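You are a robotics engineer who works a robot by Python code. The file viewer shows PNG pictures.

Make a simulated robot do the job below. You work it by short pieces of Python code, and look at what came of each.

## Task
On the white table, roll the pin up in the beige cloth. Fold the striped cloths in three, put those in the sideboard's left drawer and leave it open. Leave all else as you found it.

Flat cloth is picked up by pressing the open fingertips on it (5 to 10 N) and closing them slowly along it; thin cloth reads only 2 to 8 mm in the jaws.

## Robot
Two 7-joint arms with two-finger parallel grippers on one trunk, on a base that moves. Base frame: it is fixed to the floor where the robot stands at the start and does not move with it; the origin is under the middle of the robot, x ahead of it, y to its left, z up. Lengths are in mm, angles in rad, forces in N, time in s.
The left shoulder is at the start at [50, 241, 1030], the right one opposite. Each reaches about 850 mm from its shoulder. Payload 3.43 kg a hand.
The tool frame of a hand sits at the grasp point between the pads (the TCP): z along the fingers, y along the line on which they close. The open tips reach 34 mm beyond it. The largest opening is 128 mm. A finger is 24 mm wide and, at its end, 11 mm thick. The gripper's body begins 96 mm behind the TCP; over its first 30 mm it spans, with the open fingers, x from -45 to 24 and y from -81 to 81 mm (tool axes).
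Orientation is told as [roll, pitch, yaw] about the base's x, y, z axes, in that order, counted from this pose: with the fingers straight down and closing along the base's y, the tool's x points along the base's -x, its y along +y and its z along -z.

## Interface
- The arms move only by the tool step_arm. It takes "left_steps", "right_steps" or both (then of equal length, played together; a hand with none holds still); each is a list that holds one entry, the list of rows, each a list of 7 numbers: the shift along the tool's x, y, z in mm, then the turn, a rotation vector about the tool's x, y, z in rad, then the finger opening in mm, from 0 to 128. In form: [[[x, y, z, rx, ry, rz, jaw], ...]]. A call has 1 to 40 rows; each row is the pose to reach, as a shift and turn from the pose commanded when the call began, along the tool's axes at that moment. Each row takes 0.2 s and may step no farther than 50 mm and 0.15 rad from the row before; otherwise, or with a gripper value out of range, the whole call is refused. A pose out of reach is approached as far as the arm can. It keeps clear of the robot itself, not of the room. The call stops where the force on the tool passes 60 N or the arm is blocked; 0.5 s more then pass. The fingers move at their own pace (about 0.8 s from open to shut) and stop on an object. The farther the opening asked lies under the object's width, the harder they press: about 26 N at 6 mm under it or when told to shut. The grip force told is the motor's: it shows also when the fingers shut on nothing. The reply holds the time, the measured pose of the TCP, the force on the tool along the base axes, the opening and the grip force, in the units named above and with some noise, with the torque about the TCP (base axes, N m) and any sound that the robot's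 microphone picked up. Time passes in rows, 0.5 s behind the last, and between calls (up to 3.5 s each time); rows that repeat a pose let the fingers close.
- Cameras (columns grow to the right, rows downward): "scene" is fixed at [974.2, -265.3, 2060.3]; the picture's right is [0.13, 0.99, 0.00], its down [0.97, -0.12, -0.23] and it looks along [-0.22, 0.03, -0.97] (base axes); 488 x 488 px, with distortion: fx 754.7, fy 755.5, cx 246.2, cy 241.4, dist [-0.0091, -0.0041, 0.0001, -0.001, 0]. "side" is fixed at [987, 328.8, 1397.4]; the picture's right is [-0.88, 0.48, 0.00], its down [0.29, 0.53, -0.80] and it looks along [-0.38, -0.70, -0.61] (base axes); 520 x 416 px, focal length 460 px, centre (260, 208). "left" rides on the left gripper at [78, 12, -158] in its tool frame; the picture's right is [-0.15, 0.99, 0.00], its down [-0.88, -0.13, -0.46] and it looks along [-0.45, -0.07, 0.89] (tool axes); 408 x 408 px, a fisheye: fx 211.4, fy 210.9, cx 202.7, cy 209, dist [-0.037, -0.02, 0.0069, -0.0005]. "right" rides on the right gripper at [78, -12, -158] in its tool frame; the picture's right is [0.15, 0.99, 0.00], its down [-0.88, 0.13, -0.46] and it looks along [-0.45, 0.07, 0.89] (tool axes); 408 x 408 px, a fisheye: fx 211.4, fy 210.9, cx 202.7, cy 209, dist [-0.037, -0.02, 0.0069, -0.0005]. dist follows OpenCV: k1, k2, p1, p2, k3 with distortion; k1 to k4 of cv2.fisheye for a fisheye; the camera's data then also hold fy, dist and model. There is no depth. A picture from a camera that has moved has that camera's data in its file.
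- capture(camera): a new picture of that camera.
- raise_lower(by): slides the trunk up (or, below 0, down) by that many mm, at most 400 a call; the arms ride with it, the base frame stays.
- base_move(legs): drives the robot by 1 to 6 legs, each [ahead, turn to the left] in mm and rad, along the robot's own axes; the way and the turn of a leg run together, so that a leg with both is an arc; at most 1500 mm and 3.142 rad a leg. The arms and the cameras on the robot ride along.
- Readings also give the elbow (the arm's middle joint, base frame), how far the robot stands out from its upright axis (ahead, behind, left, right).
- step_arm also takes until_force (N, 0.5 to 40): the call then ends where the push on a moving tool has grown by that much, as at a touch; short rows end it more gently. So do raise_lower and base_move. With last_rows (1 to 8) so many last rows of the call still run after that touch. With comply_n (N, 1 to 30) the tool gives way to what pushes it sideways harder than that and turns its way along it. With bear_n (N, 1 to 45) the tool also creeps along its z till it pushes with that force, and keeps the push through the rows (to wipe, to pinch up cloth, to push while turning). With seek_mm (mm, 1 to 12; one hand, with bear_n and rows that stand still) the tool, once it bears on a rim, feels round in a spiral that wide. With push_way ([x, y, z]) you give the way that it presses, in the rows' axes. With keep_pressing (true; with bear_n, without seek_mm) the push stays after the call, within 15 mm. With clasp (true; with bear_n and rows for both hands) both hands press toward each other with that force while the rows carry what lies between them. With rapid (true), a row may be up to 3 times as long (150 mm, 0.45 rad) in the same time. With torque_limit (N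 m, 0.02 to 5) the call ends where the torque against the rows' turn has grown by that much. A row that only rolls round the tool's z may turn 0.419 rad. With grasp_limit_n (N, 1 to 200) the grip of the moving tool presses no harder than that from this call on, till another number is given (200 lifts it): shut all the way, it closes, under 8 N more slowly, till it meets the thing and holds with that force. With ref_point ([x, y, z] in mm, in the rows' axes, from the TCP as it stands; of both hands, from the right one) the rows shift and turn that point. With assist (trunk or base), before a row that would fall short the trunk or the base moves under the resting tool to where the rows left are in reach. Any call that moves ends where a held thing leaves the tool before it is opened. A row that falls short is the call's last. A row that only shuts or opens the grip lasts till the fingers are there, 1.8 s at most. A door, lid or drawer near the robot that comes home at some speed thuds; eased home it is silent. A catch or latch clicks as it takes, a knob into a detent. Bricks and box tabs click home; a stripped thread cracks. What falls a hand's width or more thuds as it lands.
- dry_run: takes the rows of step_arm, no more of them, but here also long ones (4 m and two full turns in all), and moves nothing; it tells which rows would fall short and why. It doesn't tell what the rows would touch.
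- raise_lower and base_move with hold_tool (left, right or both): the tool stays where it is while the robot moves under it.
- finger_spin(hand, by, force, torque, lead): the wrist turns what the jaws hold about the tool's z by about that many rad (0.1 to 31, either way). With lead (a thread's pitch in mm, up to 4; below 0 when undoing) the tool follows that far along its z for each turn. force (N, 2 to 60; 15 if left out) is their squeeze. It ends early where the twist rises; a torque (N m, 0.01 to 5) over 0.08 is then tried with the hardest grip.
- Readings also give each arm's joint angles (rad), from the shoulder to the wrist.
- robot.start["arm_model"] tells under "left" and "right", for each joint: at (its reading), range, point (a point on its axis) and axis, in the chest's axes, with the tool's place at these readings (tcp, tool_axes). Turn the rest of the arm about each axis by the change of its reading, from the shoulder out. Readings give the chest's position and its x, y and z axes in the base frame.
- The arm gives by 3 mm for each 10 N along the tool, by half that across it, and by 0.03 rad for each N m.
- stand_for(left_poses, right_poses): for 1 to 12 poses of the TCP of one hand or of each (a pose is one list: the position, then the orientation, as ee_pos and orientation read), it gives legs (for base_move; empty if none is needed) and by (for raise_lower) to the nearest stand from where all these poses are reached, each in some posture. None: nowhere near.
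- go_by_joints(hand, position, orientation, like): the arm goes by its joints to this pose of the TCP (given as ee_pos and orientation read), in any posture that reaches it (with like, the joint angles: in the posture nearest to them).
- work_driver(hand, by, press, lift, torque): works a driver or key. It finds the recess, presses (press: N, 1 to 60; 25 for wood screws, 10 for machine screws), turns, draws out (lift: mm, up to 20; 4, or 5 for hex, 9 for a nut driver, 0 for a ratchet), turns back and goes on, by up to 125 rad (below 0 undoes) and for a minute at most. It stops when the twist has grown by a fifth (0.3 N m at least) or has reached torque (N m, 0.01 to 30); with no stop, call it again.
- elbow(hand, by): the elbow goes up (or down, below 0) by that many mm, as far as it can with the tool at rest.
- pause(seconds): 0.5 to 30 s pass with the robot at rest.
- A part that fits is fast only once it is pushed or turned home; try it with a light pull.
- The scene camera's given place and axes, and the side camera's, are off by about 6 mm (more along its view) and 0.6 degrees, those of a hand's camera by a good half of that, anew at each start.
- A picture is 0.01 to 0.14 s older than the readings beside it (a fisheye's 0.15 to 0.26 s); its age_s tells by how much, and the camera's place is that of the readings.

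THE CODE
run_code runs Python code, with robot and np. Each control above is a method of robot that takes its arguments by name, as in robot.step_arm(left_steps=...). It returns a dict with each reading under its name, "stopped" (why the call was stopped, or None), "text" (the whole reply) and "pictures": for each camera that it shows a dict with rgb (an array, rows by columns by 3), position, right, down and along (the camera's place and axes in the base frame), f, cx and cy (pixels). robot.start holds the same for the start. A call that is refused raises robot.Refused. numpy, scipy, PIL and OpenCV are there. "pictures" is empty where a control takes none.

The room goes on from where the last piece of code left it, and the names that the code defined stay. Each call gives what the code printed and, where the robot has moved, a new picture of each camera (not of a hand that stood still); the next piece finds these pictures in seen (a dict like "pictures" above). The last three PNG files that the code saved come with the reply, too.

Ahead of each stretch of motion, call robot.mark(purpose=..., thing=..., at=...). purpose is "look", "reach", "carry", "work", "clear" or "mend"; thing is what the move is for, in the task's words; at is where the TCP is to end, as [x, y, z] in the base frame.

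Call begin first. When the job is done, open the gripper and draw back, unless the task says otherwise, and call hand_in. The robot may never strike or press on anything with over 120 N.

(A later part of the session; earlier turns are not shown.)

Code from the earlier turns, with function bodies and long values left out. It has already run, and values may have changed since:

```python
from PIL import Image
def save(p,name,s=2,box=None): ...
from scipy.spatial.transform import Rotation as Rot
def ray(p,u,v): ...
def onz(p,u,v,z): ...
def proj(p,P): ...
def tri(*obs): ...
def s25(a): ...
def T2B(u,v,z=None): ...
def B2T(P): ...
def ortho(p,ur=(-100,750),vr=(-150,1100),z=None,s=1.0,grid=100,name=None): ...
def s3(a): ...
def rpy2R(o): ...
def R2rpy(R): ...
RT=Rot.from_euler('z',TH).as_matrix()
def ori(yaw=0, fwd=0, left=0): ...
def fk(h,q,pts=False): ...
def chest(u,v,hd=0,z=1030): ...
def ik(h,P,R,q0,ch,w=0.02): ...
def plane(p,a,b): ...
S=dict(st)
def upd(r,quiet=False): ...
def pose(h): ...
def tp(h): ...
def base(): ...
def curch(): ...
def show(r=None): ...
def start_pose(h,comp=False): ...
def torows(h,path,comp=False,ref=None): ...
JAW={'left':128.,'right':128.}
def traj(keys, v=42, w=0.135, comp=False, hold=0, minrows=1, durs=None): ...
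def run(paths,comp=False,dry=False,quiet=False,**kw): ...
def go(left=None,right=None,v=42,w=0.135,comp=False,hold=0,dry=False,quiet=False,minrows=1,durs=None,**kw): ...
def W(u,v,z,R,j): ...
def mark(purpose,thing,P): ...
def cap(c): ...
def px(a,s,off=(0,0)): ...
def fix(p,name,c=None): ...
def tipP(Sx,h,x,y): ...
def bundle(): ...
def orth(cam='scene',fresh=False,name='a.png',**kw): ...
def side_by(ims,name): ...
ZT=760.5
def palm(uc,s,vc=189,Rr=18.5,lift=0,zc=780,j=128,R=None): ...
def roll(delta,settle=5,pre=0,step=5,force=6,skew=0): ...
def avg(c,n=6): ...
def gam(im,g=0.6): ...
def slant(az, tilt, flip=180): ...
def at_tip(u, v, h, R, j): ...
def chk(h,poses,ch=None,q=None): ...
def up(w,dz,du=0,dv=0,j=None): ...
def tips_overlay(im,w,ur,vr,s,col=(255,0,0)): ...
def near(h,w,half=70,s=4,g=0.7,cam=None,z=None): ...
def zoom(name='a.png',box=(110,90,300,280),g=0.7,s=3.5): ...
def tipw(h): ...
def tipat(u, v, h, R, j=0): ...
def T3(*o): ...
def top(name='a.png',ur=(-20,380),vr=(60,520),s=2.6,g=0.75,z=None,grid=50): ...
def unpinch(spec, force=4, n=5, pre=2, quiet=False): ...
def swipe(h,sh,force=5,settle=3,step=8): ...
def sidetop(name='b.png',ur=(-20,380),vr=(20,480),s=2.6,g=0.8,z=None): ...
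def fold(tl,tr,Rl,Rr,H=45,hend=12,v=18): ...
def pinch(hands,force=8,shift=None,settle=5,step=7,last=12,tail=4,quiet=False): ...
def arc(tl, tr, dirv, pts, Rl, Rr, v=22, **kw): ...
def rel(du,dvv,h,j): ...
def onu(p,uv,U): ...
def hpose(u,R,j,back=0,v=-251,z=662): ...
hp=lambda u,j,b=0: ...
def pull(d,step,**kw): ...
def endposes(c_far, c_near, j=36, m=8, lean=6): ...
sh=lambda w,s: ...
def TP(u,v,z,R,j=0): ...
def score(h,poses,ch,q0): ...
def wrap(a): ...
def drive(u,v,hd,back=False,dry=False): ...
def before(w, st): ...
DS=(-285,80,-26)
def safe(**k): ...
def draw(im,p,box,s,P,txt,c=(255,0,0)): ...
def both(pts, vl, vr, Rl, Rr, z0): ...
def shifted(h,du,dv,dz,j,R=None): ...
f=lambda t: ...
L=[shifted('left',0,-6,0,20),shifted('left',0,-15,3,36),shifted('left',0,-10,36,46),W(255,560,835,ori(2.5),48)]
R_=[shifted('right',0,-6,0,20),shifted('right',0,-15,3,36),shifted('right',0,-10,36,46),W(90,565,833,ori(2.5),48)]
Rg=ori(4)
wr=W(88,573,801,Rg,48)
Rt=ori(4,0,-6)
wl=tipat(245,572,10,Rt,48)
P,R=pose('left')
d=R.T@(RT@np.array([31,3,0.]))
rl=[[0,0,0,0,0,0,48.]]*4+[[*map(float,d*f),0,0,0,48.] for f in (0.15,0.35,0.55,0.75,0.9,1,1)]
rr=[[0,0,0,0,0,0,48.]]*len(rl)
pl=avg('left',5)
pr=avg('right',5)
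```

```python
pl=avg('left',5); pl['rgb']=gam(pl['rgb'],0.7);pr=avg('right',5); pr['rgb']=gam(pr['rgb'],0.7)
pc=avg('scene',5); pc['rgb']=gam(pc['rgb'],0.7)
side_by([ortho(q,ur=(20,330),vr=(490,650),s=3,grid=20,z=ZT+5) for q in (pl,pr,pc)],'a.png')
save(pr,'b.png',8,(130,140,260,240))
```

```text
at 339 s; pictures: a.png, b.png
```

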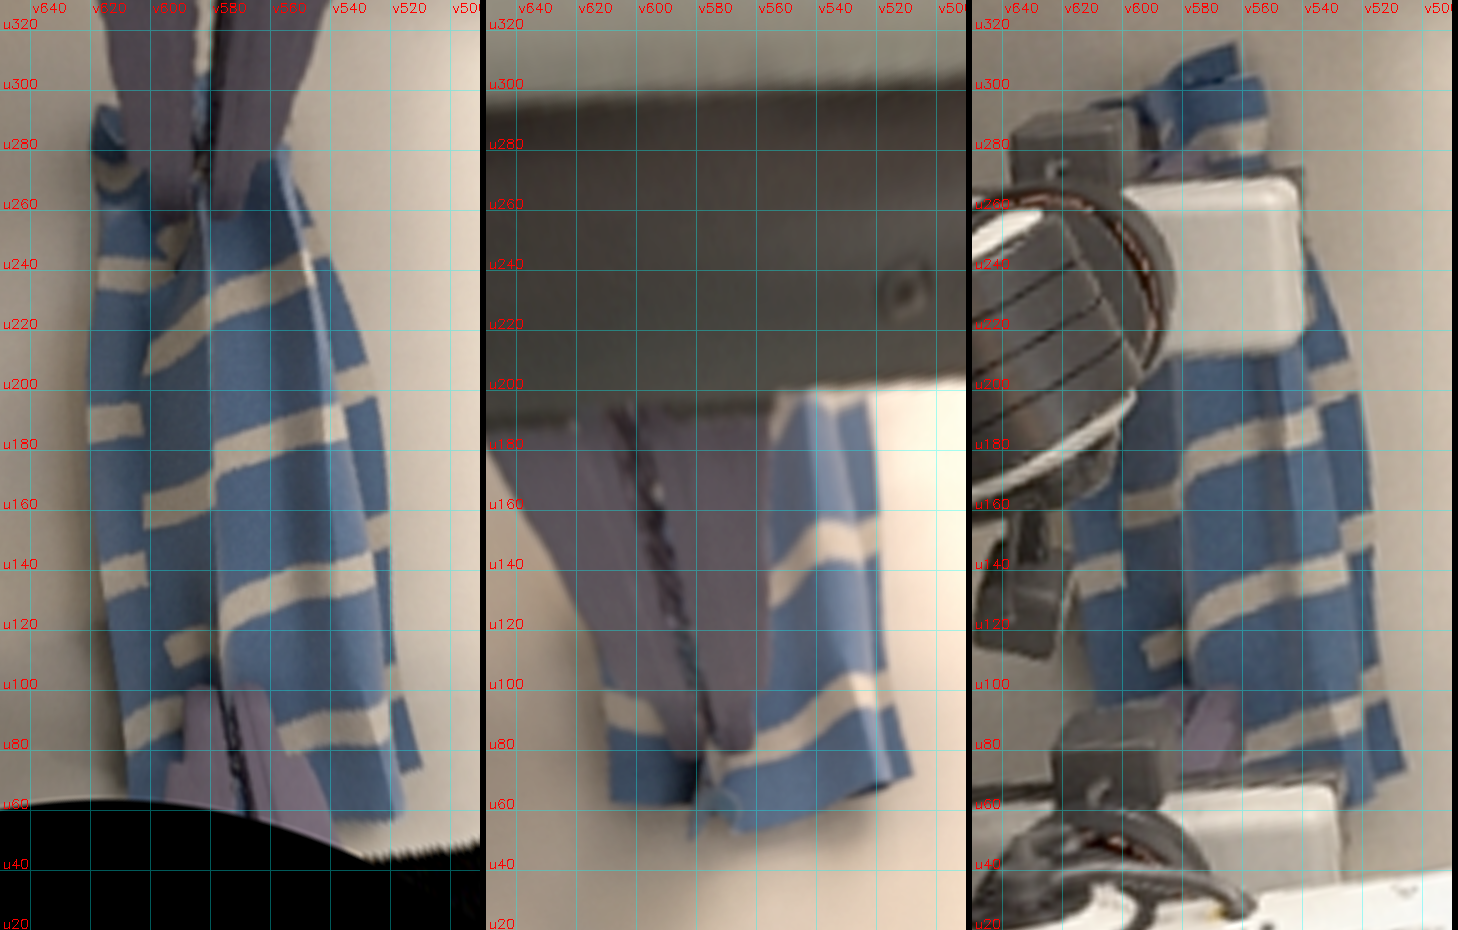

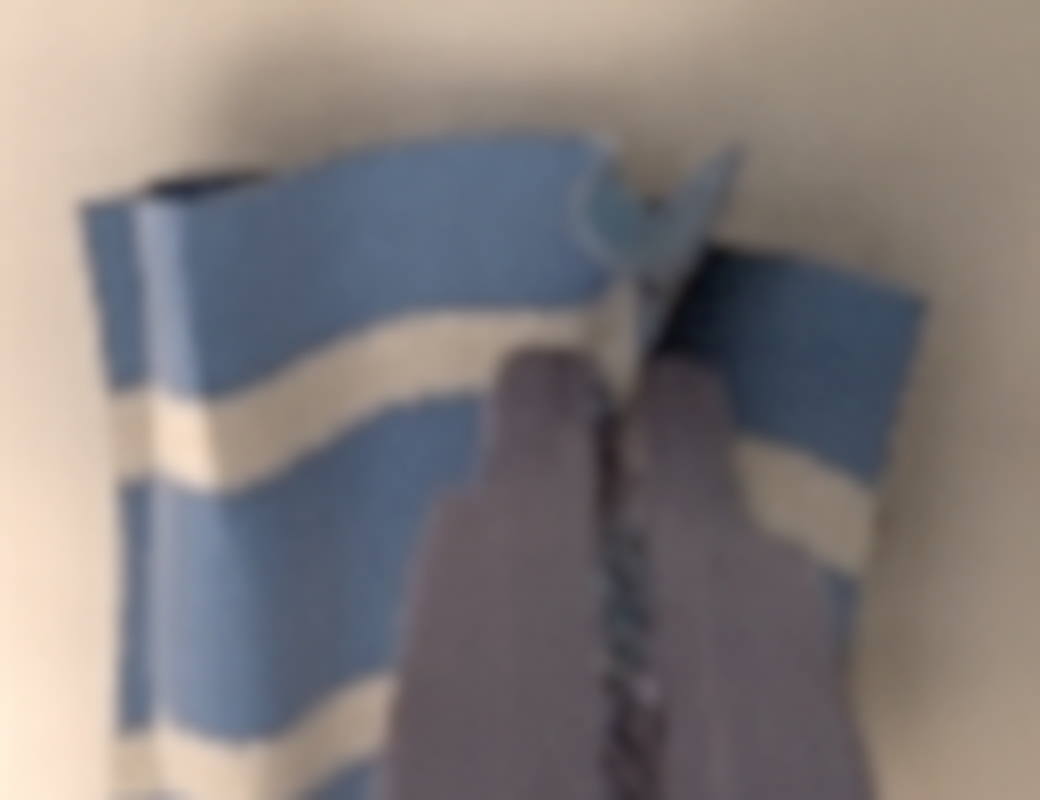

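```python
mark('mend','blue striped cloth',T2B(90,553,815))
unpinch({'left':(50,(0,0)),'right':(50,(0,0.6))},force=6,n=5,pre=1,quiet=True)
go(left=[shifted('left',0,0,14,50),W(266,570,818,Rg,60)],right=[shifted('right',0,0,14,50),W(92,554,818,Rg,62)],v=16)
pl=avg('left',5); pl['rgb']=gam(pl['rgb'],0.7);pr=avg('right',5); pr['rgb']=gam(pr['rgb'],0.7)
pc=avg('scene',5); pc['rgb']=gam(pc['rgb'],0.7)
side_by([ortho(q,ur=(20,330),vr=(490,650),s=3,grid=20,z=ZT+5) for q in (pl,pr,pc)],'a.png')
```

```text
t 343.1 stopped None base [-248.2  578.6    0.9] chest z 1022.2
  l [266.1 570.8 814.8] z [ 0.  0. -1.] x [-1.   -0.07 -0.  ] F [0.8 1.7 0. ] w 60.3 g 0.1 q [ 1.61  0.06 -1.54  1.16 -1.55  1.62 -1.98]
  r [ 91.8 553.8 816. ] z [-0.01  0.   -1.  ] x [-1.   -0.07  0.01] F [ 0.2  2.5 -0.2] w 62.2 g 0.1 q [ 1.64  0.36 -1.54  2.02  1.66 -1.59  1.6 ]
  | left joints allow a turn about the tool's z of: [0.873, -4.887] | right joints allow a turn about the tool's z of: [1.396, -4.538]
at 343 s; pictures: scene, right, left, side, a.png
```

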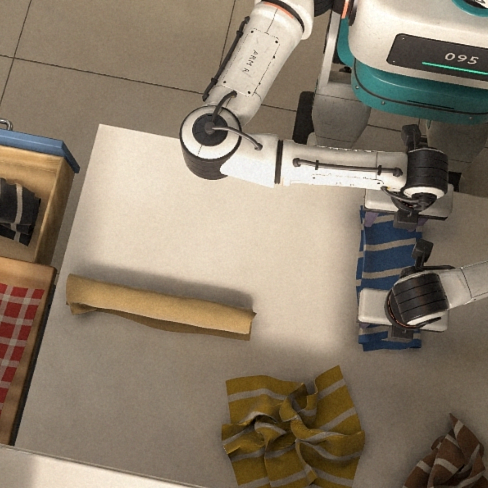

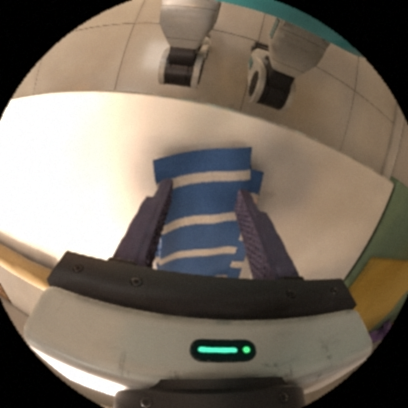

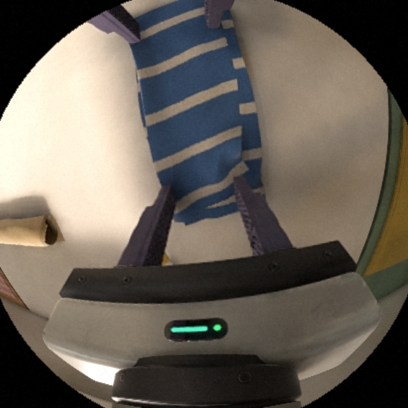

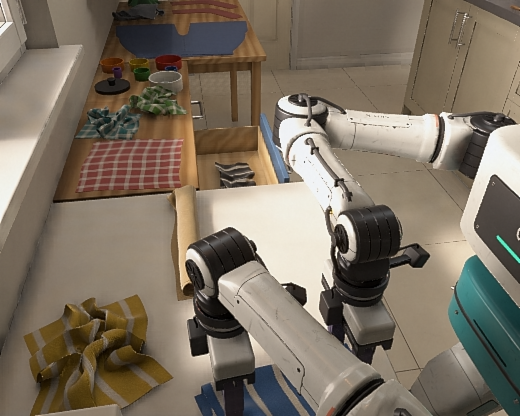

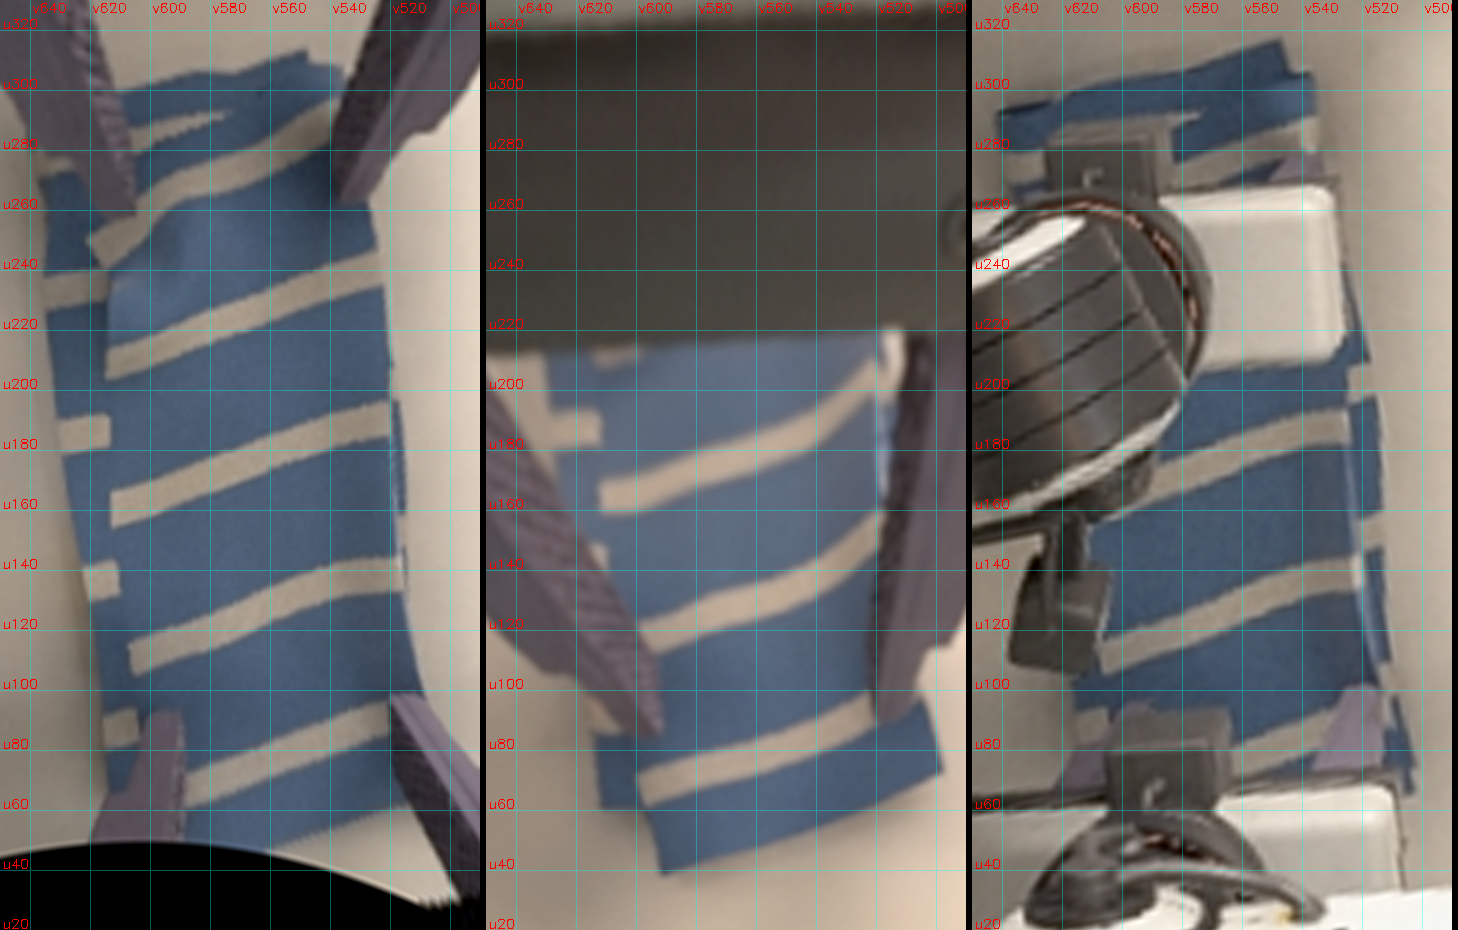

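```python
Rg=ori(6)
mark('reach','blue striped cloth',T2B(92,561,798))
go(left=[W(258,578,808,Rg,56),W(257,578,801,Rg,56)],right=[W(92,560,808,Rg,56),W(92,560.5,801,Rg,56)],v=12,comp=True,quiet=True)
r=pinch(['left','right'],force=14,step=8,settle=5)
pl=avg('left',5); pl['rgb']=gam(pl['rgb'],0.7);pr=avg('right',5); pr['rgb']=gam(pr['rgb'],0.7)
pc=avg('scene',5); pc['rgb']=gam(pc['rgb'],0.7)
side_by([ortho(q,ur=(20,330),vr=(490,650),s=3,grid=20,z=ZT+5) for q in (pl,pr,pc)],'a.png')
```

```text
t 346.9 stopped stopped in row 8 (left hand): the held thing left the tool; the commanded pose is now the measured one base [-248.2  578.6    0.9] chest z 1021.8
  l [257.5 577.8 797.8] z [ 0.01 -0.   -1.  ] x [-0.99 -0.11 -0.  ] F [0.1 0.1 3.3] w 34.0 g 0.2 q [ 1.58  0.11 -1.55  1.24 -1.57  1.59 -1.91]
  r [ 93.4 562.  797.9] z [ 0.01  0.   -1.  ] x [-0.99 -0.1  -0.01] F [0.8 0.2 3.1] w 30.3 g 0.8 q [ 1.61  0.34 -1.57  2.    1.6  -1.57  1.58]
  | left joints allow a turn about the tool's z of: [1.047, -4.887] | right joints allow a turn about the tool's z of: [1.396, -4.538] | stopped in row 8 (left hand): the held thing left the tool; the commanded pose is now the measured one
at 347 s; pictures: scene, right, left, side, a.png
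```

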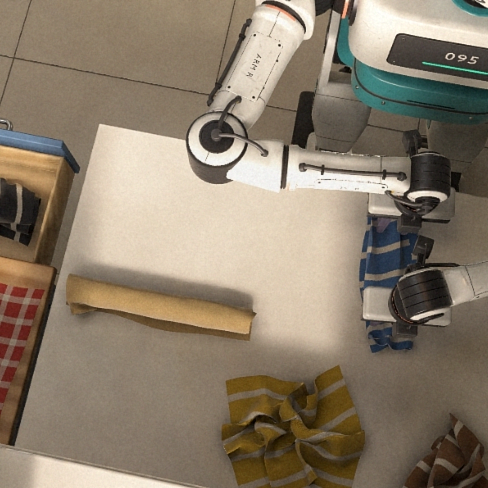

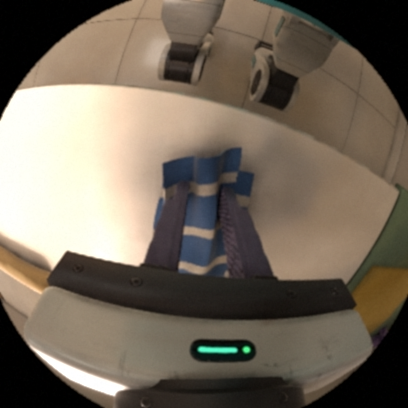

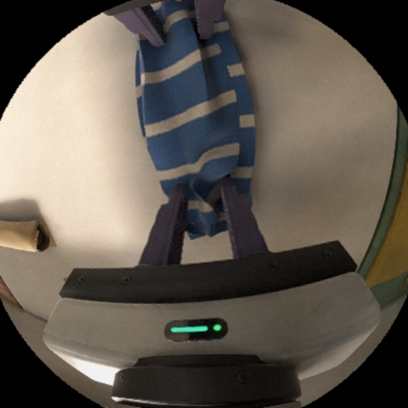

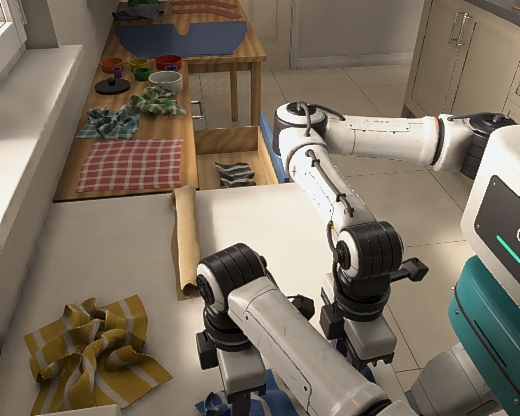

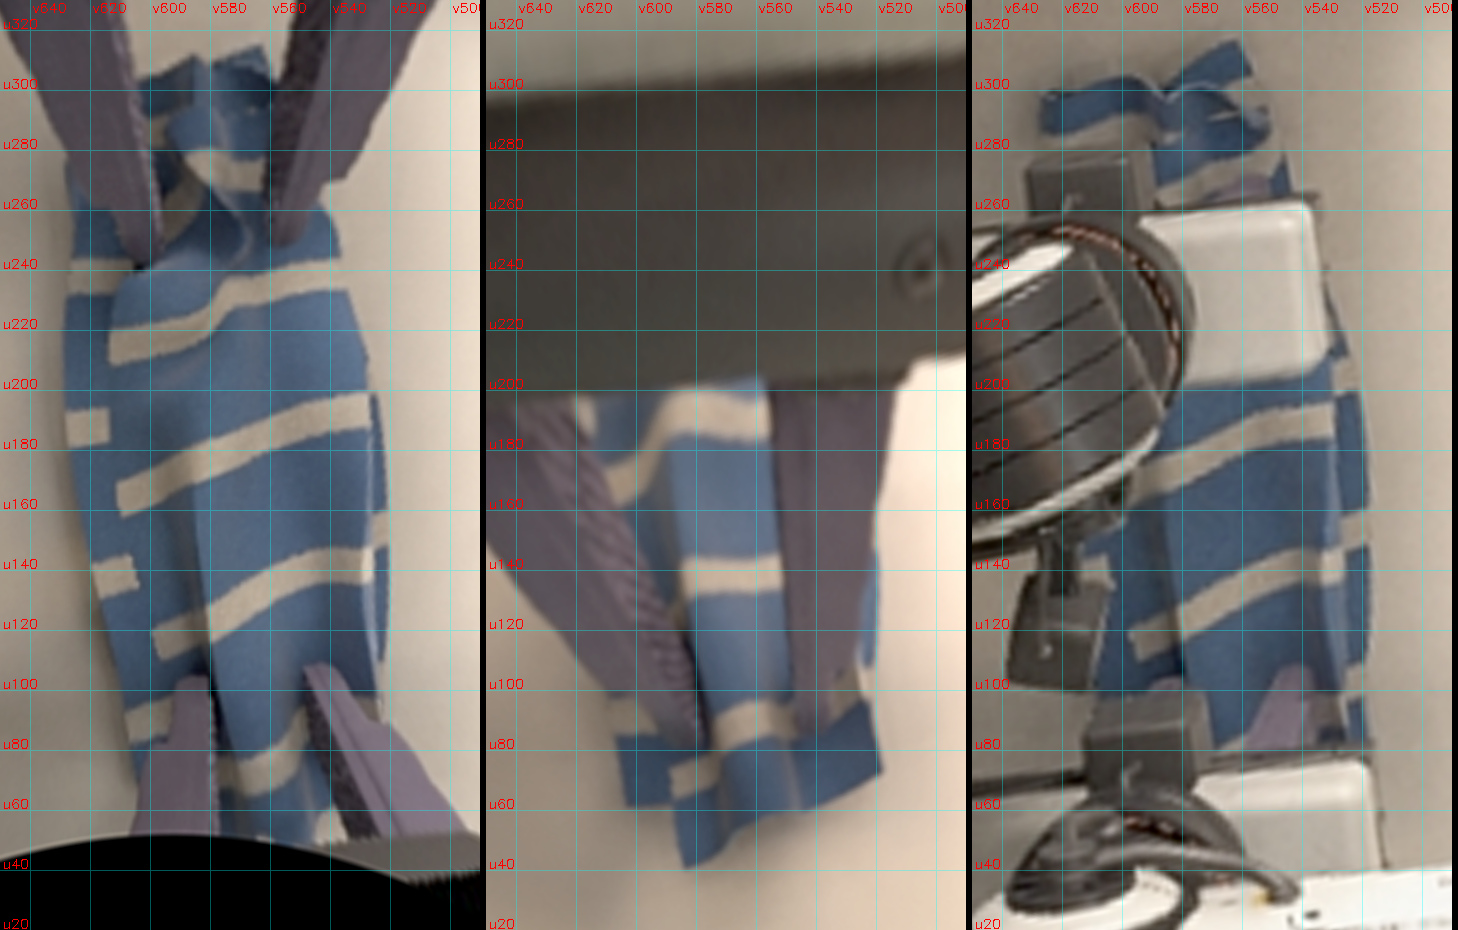

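```python
def pinch2(hands,force=13,step=9,settle=4,tries=4):
    for i in range(tries):
        r=pinch(hands,force=force,step=step,settle=settle,tail=2,quiet=True)
        if not r['stopped']: break
        for h in hands: JAW[h]=max(float(S[h+'_width']),12.5)
        settle=3
    show();return r
JAW['left']=34.;JAW['right']=30.3
r=pinch2(['left','right'],force=14,settle=3)
pl=avg('left',5); pl['rgb']=gam(pl['rgb'],0.7);pr=avg('right',5); pr['rgb']=gam(pr['rgb'],0.7)
pc=avg('scene',5); pc['rgb']=gam(pc['rgb'],0.7)
side_by([ortho(q,ur=(20,330),vr=(490,650),s=3,grid=20,z=ZT+5) for q in (pl,pr,pc)],'a.png')
```

```text
t 355.0 stopped None base [-248.2  578.6    0.9] chest z 1022.2
  l [257.4 578.  797.7] z [ 0.01 -0.   -1.  ] x [-0.99 -0.11 -0.01] F [-0.5  2.3 14.3] w 7.0 g 9.0 q [ 1.58  0.11 -1.55  1.24 -1.57  1.59 -1.91]
  r [ 93.8 562.  797.3] z [ 0.    0.01 -1.  ] x [-0.99 -0.1  -0.  ] F [ 0.1  0.3 13.9] w 12.2 g 24.9 q [ 1.6   0.34 -1.56  2.    1.6  -1.57  1.57]
at 355 s; pictures: scene, right, left, side, a.png
```

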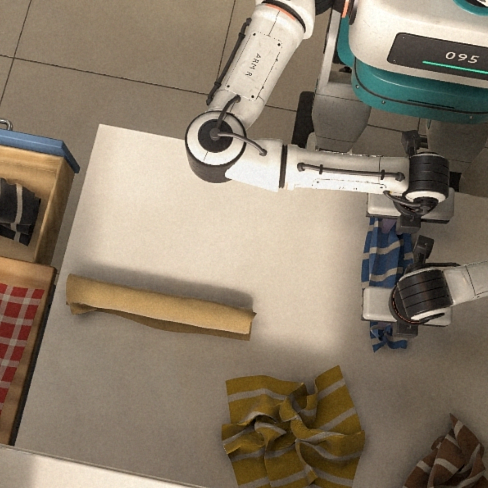

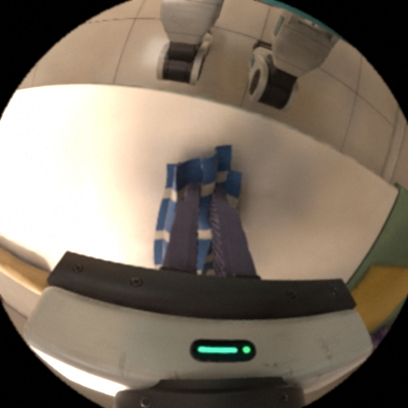

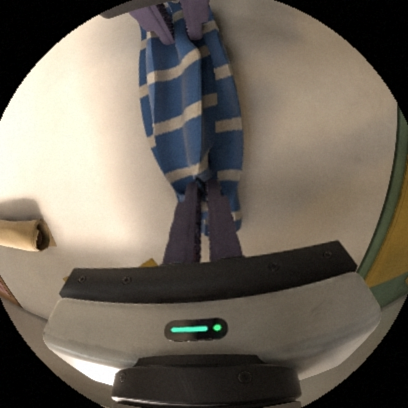

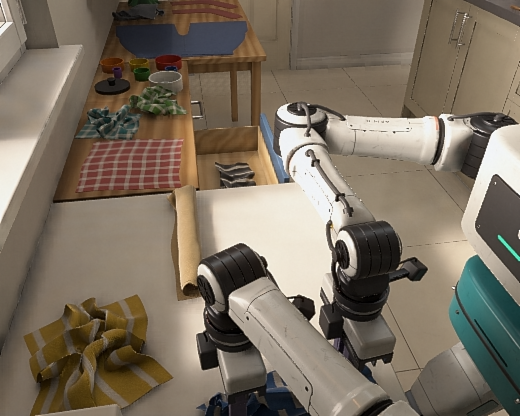

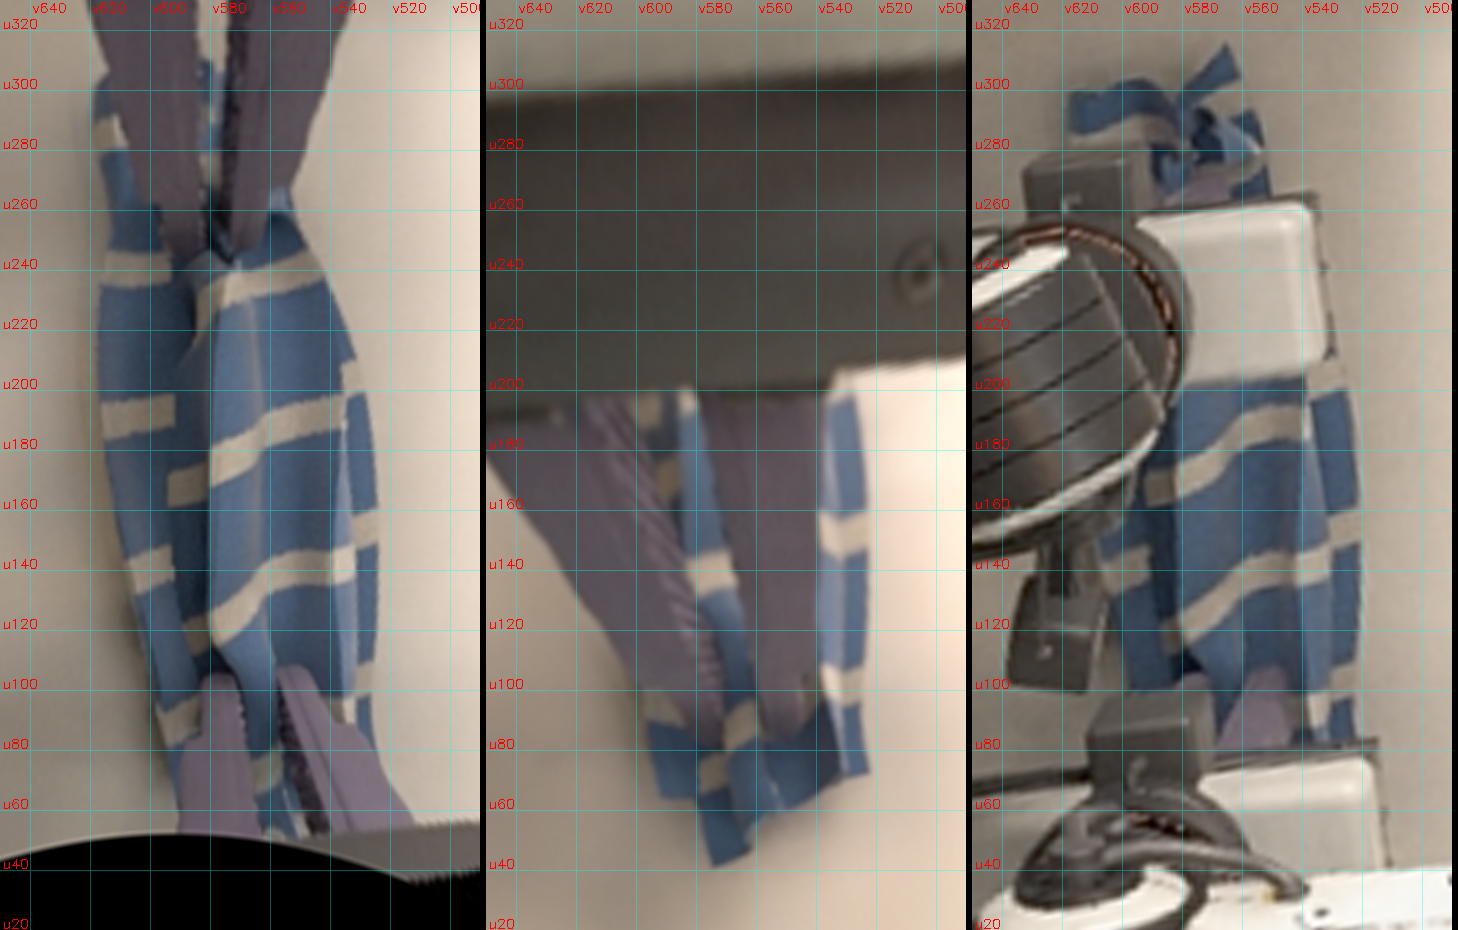

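```python
def grab():
    (Pl,Rl_),(Pr,Rr_)=pose('left'),pose('right');a,b=B2T(Pl),B2T(Pr);d=a[:2]-b[:2]
    return dict(mid=(a+b)/2,az=np.degrees(np.arctan2(d[1],d[0])),d=float(np.linalg.norm(d)),Rl=Rl_,Rr=Rr_)
def pair(G,u,v,z,az,dd=0,j=0):
    Rz_=Rot.from_euler('z',np.radians(az-G['az'])).as_matrix();e=np.array([np.cos(np.radians(az)),np.sin(np.radians(az))])*(G['d']+dd)/2
    return W(u+e[0],v+e[1],z,Rz_@G['Rl'],j),W(u-e[0],v-e[1],z,Rz_@G['Rr'],j)
def gopair(G,lst,check=True,**k):
    ps=[pair(G,*x) for x in lst];L=[p[0] for p in ps];R_=[p[1] for p in ps]
    if check and not safe(left=L,right=R_,v=k.get('v',42)): return None
    return go(left=L,right=R_,**k)
G=grab();G['Rl']=G['Rr']=ori(6);print(G['mid'],G['az'],G['d'])
mark('carry','blue striped cloth',T2B(150,-310,660))
gopair(G,[(176,569,835,6),(182,562,880,14)],v=22)
zoom('b.png',box=(90,0,320,280),g=0.8,s=2.8)
save(avg('side',3),'side.png',4,(170,270,400,416))
```

```text
[175.59 570.03 797.5 ] 5.591364994712748 164.3764581684372
t 356.7 stopped None base [-248.2  578.6    0.9] chest z 1022.2
  l [262.9 581.2 873.1] z [-0.  0. -1.] x [-0.97 -0.25  0.  ] F [ 0.  -0.4 -2.2] w 5.5 g 4.5 q [ 1.7   0.09 -1.48  1.17 -1.48  1.71 -1.8 ]
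  r [102.  541.5 873.8] z [ 0.   -0.01 -1.  ] x [-0.97 -0.25  0.  ] F [-0.6 -0.3 -0.7] w 11.5 g 23.1 q [ 1.71  0.39 -1.42  1.98  1.77 -1.71  1.37]
  | left joints allow a turn about the tool's z of: [1.047, -4.887] | right joints allow a turn about the tool's z of: [2.269, -4.363]
at 357 s; pictures: scene, right, left, side, b.png, side.png
```

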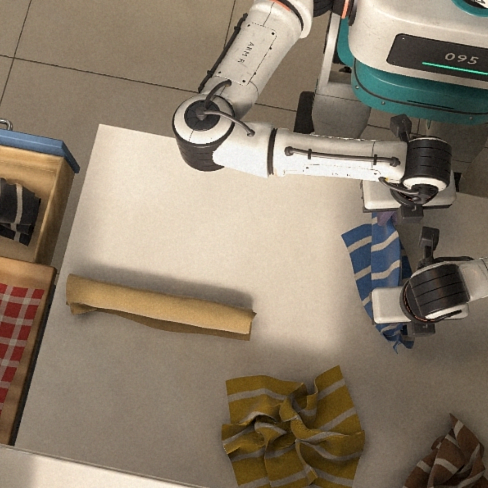

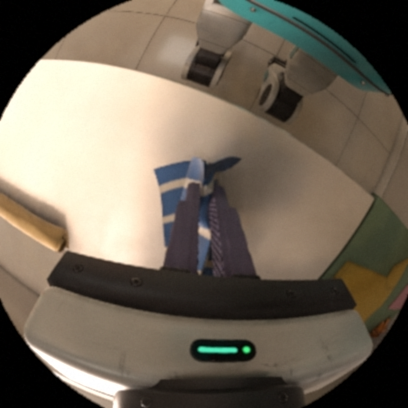

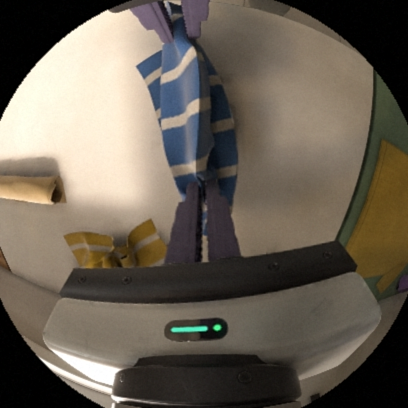

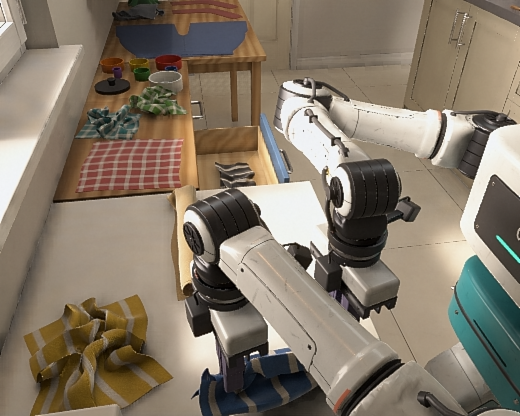

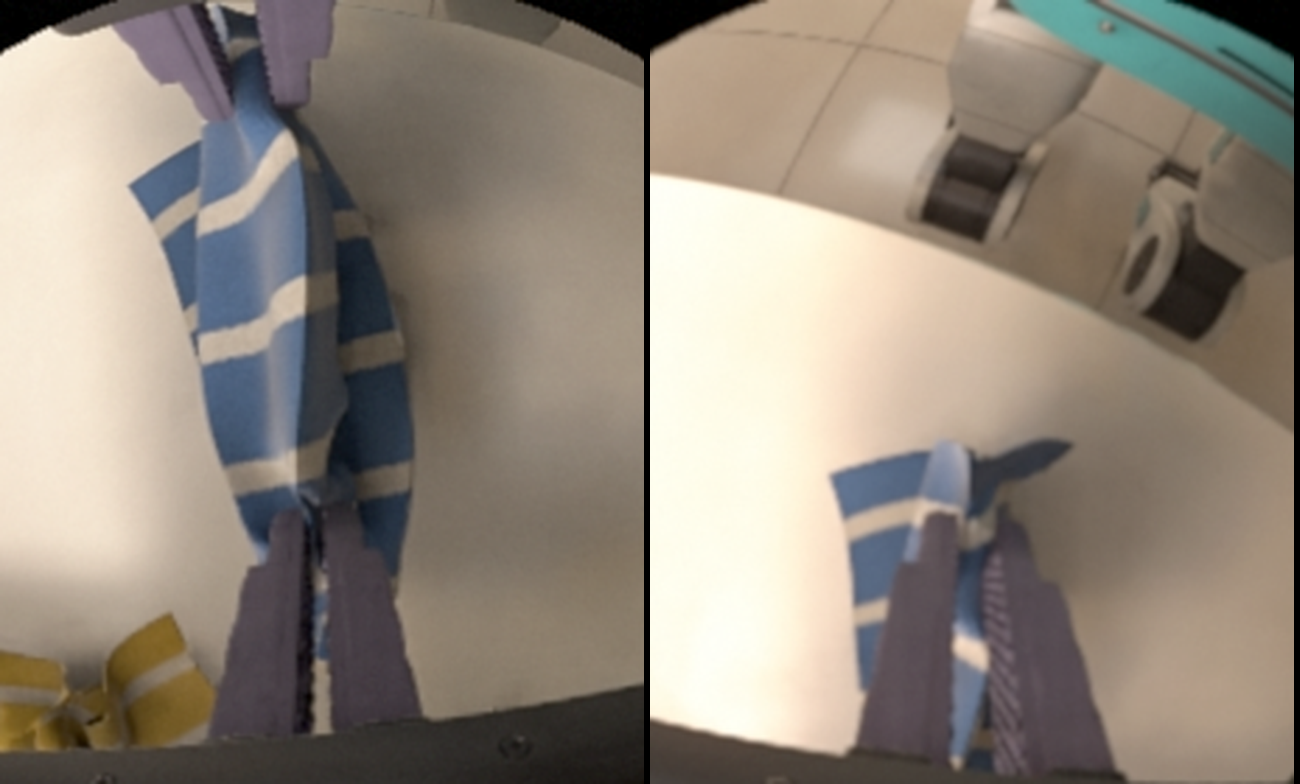

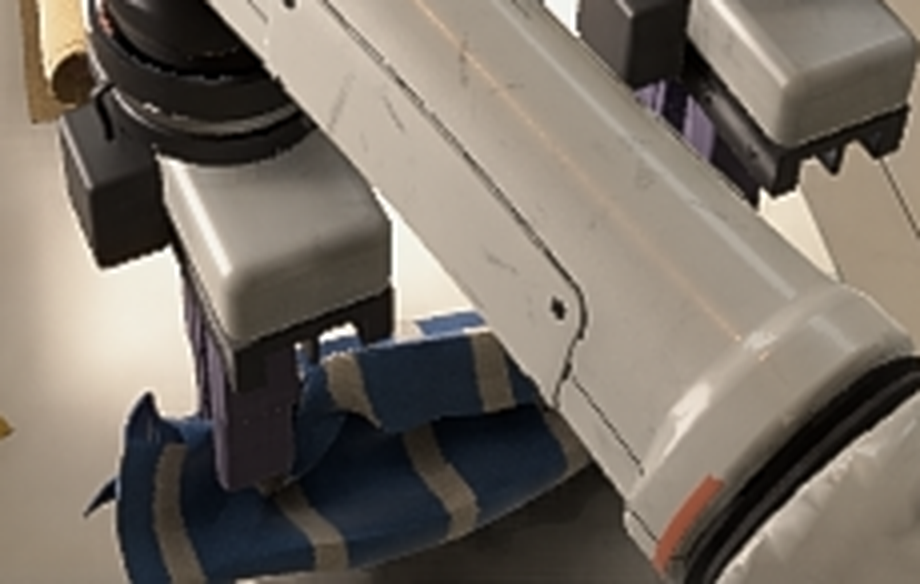

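```python
def ride(G,u,v,z,az,st):
    u0,v0,h0=base();a=np.radians(h0-st[2]);d=np.array([u-st[0],v-st[1]]);c,s=np.cos(a),np.sin(a)
    return (u0+c*d[0]-s*d[1],v0+s*d[0]+c*d[1],z,az+h0-st[2])
x=ride(G,130,-215,965,90,DS);print(x)
r=gopair(G,[(190,555,930,35),(205,540,960,65),(230,520,965,95),x],v=30,w=0.11)
zoom('b.png',box=(90,0,320,280),g=0.8,s=2.8)
save(avg('side',3),'side.png',2)
```

```text
(np.float64(255.31735913199364), np.float64(503.18810719315087), 965, np.float64(116.88808458245278))
t 360.9 stopped None base [-248.2  578.6    0.9] chest z 1022.9
  l [218.1 576.6 964.6] z [-0. -0. -1.] x [ 0.46 -0.89  0.  ] F [ 0.3  1.4 -0.3] w 4.8 g 3.4 q [ 1.96  0.11 -1.56  1.25 -1.21  1.74  0.07]
  r [292.5 429.8 963.5] z [ 0.  0. -1.] x [ 0.46 -0.89  0.  ] F [-1.9  0.1 -0.1] w 4.8 g 5.2 q [ 1.89  0.43 -1.53  1.2   1.79 -1.84 -1.23]
  | left joints allow a turn about the tool's z of: [2.967, -3.316] | right joints allow a turn about the tool's z of: [4.363, -1.745]
at 361 s; pictures: scene, right, left, side, b.png, side.png
```

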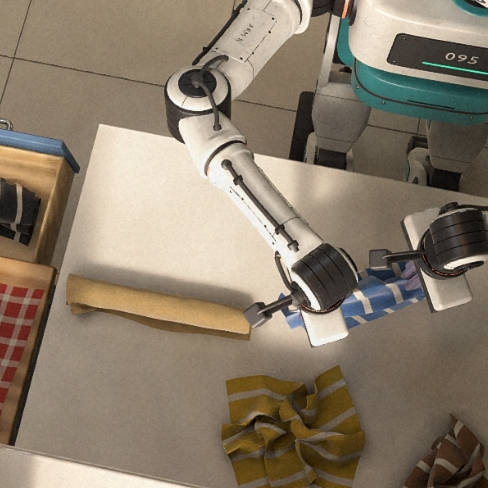

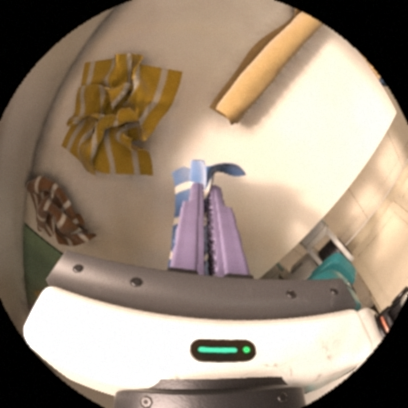

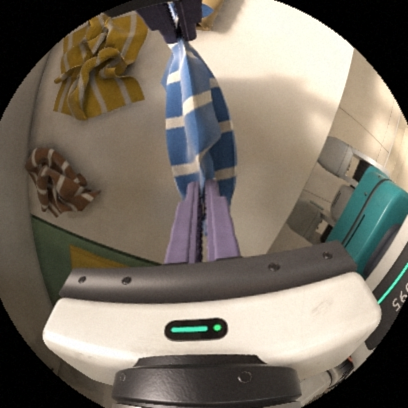

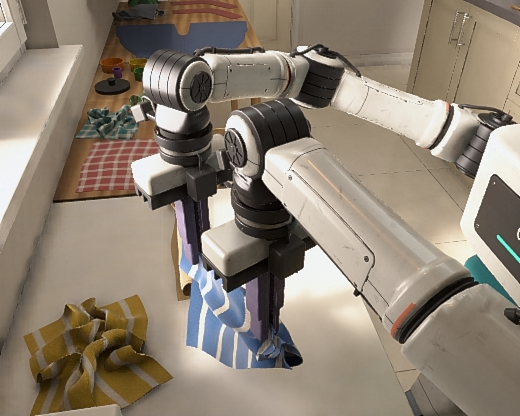

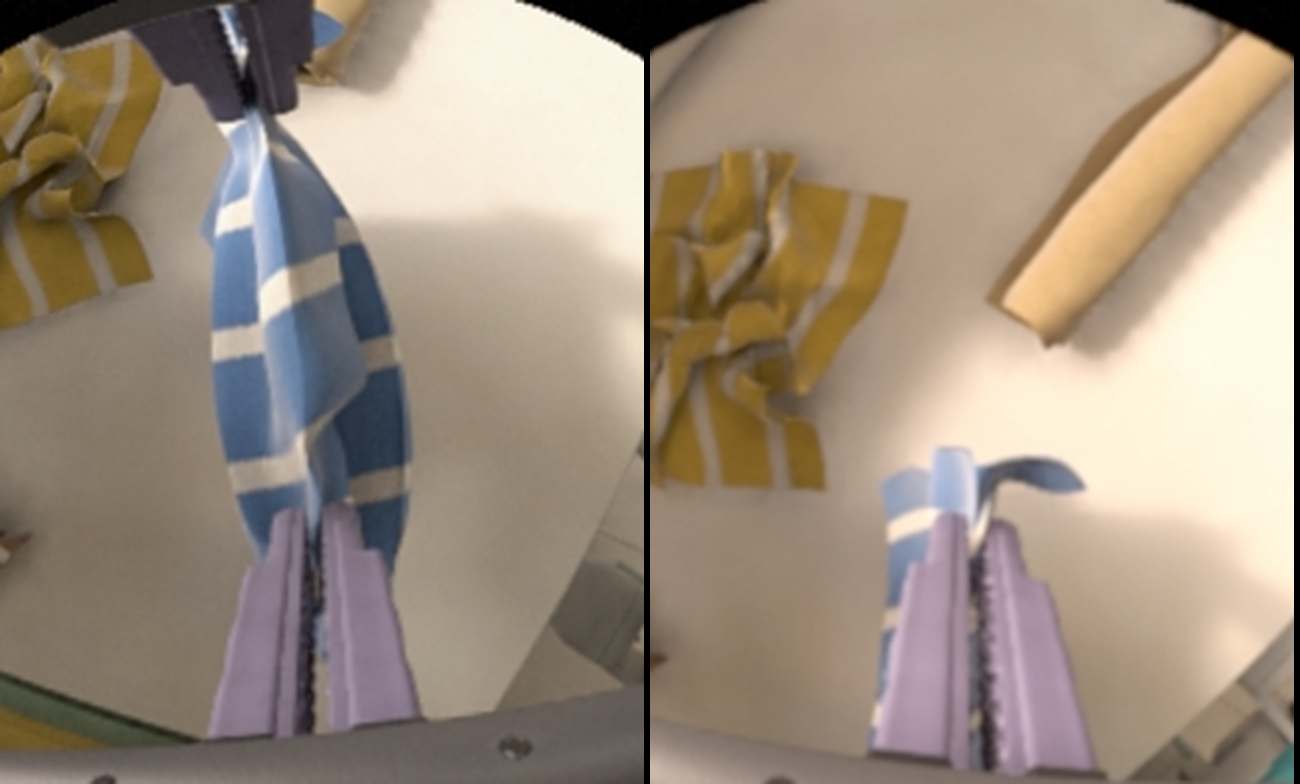

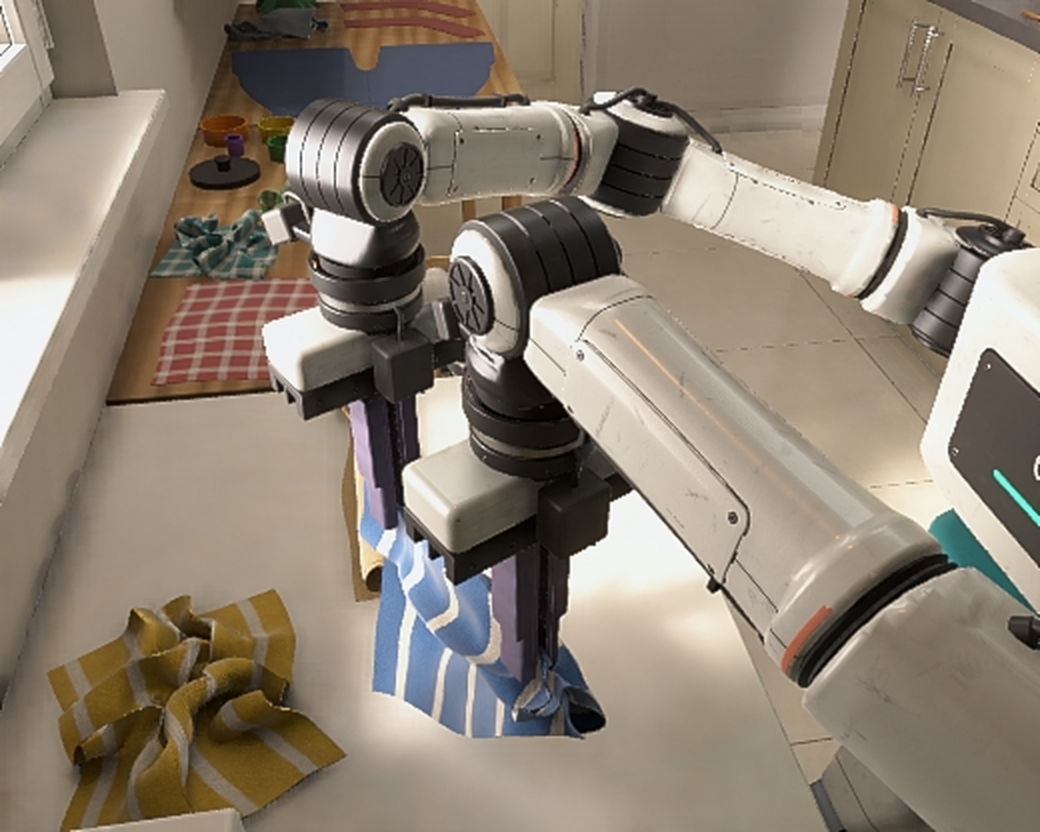

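```python
ps=avg('side',4);pr=avg('right',4);pl=avg('left',4)
print(T3((ps,*px((374,690),2)),(pr,*px((882-650,484),2.8,(90,0))),(pl,*px((204,232),2.8,(90,0)))))
print(tipw('left'),tipw('right'))
def vert(p,pix,G=None):
    # meet a pixel's ray with the vertical plane through both grips
    a,b=pose('left')[0],pose('right')[0];n=np.cross(a-b,[0,0,1.]);o,d=ray(p,*pix);return B2T(o+d*((a-o)@n)/(d@n)).round()
for q in [(374,690),(445,735),(520,737),(583,737)]: print(vert(ps,px(q,2)))
mark('carry','blue striped cloth',T2B(130,-297,965))
drive(*DS)
```

```text
(array([321., 477., 790.]), [1.3, 0.7, 1.1])
[218.06 576.55 930.6 ] [292.54 429.81 929.5 ]
[332. 352. 625.]
[269. 476. 715.]
[221. 570. 840.]
[193. 626. 916.]
t 371.4 stopped None base [-313.6   90.7  -30.7] chest z 1022.9
  l [  85.3 -152.6  964.2] z [-0.  0. -1.] x [-0.07 -1.    0.  ] F [ 0.5  1.4 -0.6] w 4.8 g 3.4 q [ 1.96  0.11 -1.56  1.25 -1.21  1.74  0.07]
  r [  73.4 -316.5  963.7] z [ 0.  0. -1.] x [-0.07 -1.    0.  ] F [ 0.2 -0.3 -0.4] w 4.4 g 5.2 q [ 1.89  0.43 -1.52  1.2   1.78 -1.84 -1.23]
at 372 s; pictures: scene, right, left, side
```

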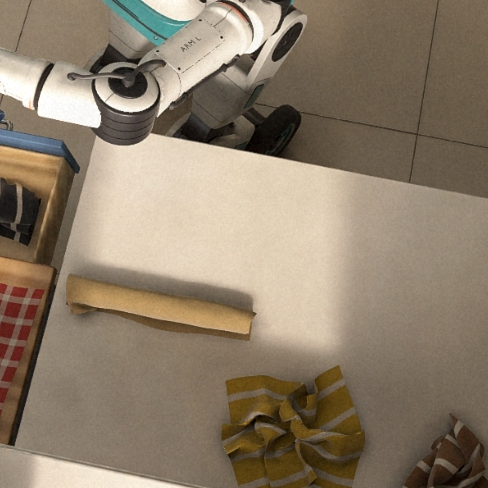

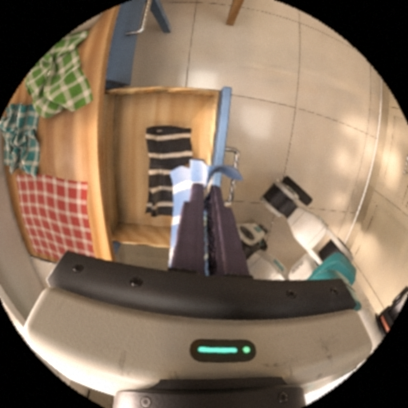

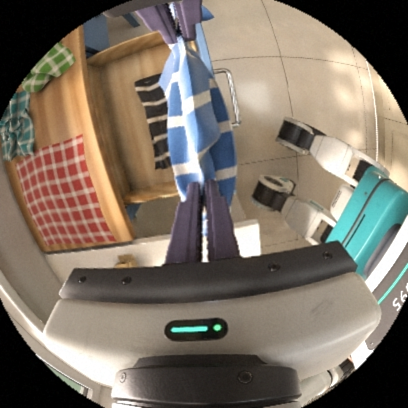

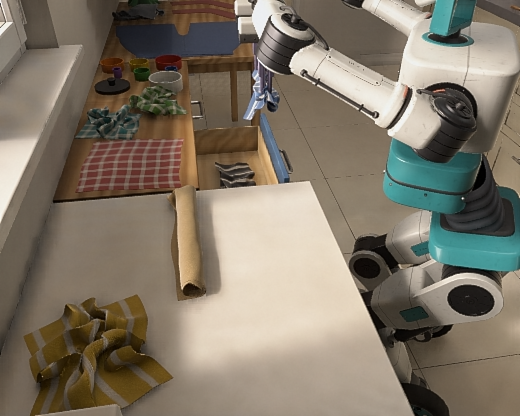

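```python
upd(robot.base_move(legs=[[45,0.14]]))
ps=avg('side',6);save(ps,'a.png',8,(195,40,300,200))
pl=avg('left',4);pr=avg('right',4)
side_by([np.array(Image.fromarray(q['rgb']).crop((120,20,290,260)).resize((680,960),Image.LANCZOS)) for q in (pl,pr)],'b.png')
```

```text
t 372.8 stopped None base [-271.2   67.5  -22.4] chest z 1022.9
  l [ 155.2 -114.1  964. ] z [-0. -0. -1.] x [ 0.07 -1.    0.  ] F [ 0.8  0.3 -0.6] w 4.8 g 3.4 q [ 1.96  0.11 -1.56  1.26 -1.21  1.74  0.07]
  r [ 166.1 -278.4  963.8] z [ 0.  0. -1.] x [ 0.07 -1.    0.  ] F [ 0.1 -0.5 -0.3] w 4.4 g 4.5 q [ 1.89  0.43 -1.52  1.2   1.78 -1.84 -1.23]
at 374 s; pictures: scene, right, left, side, a.png, b.png
```

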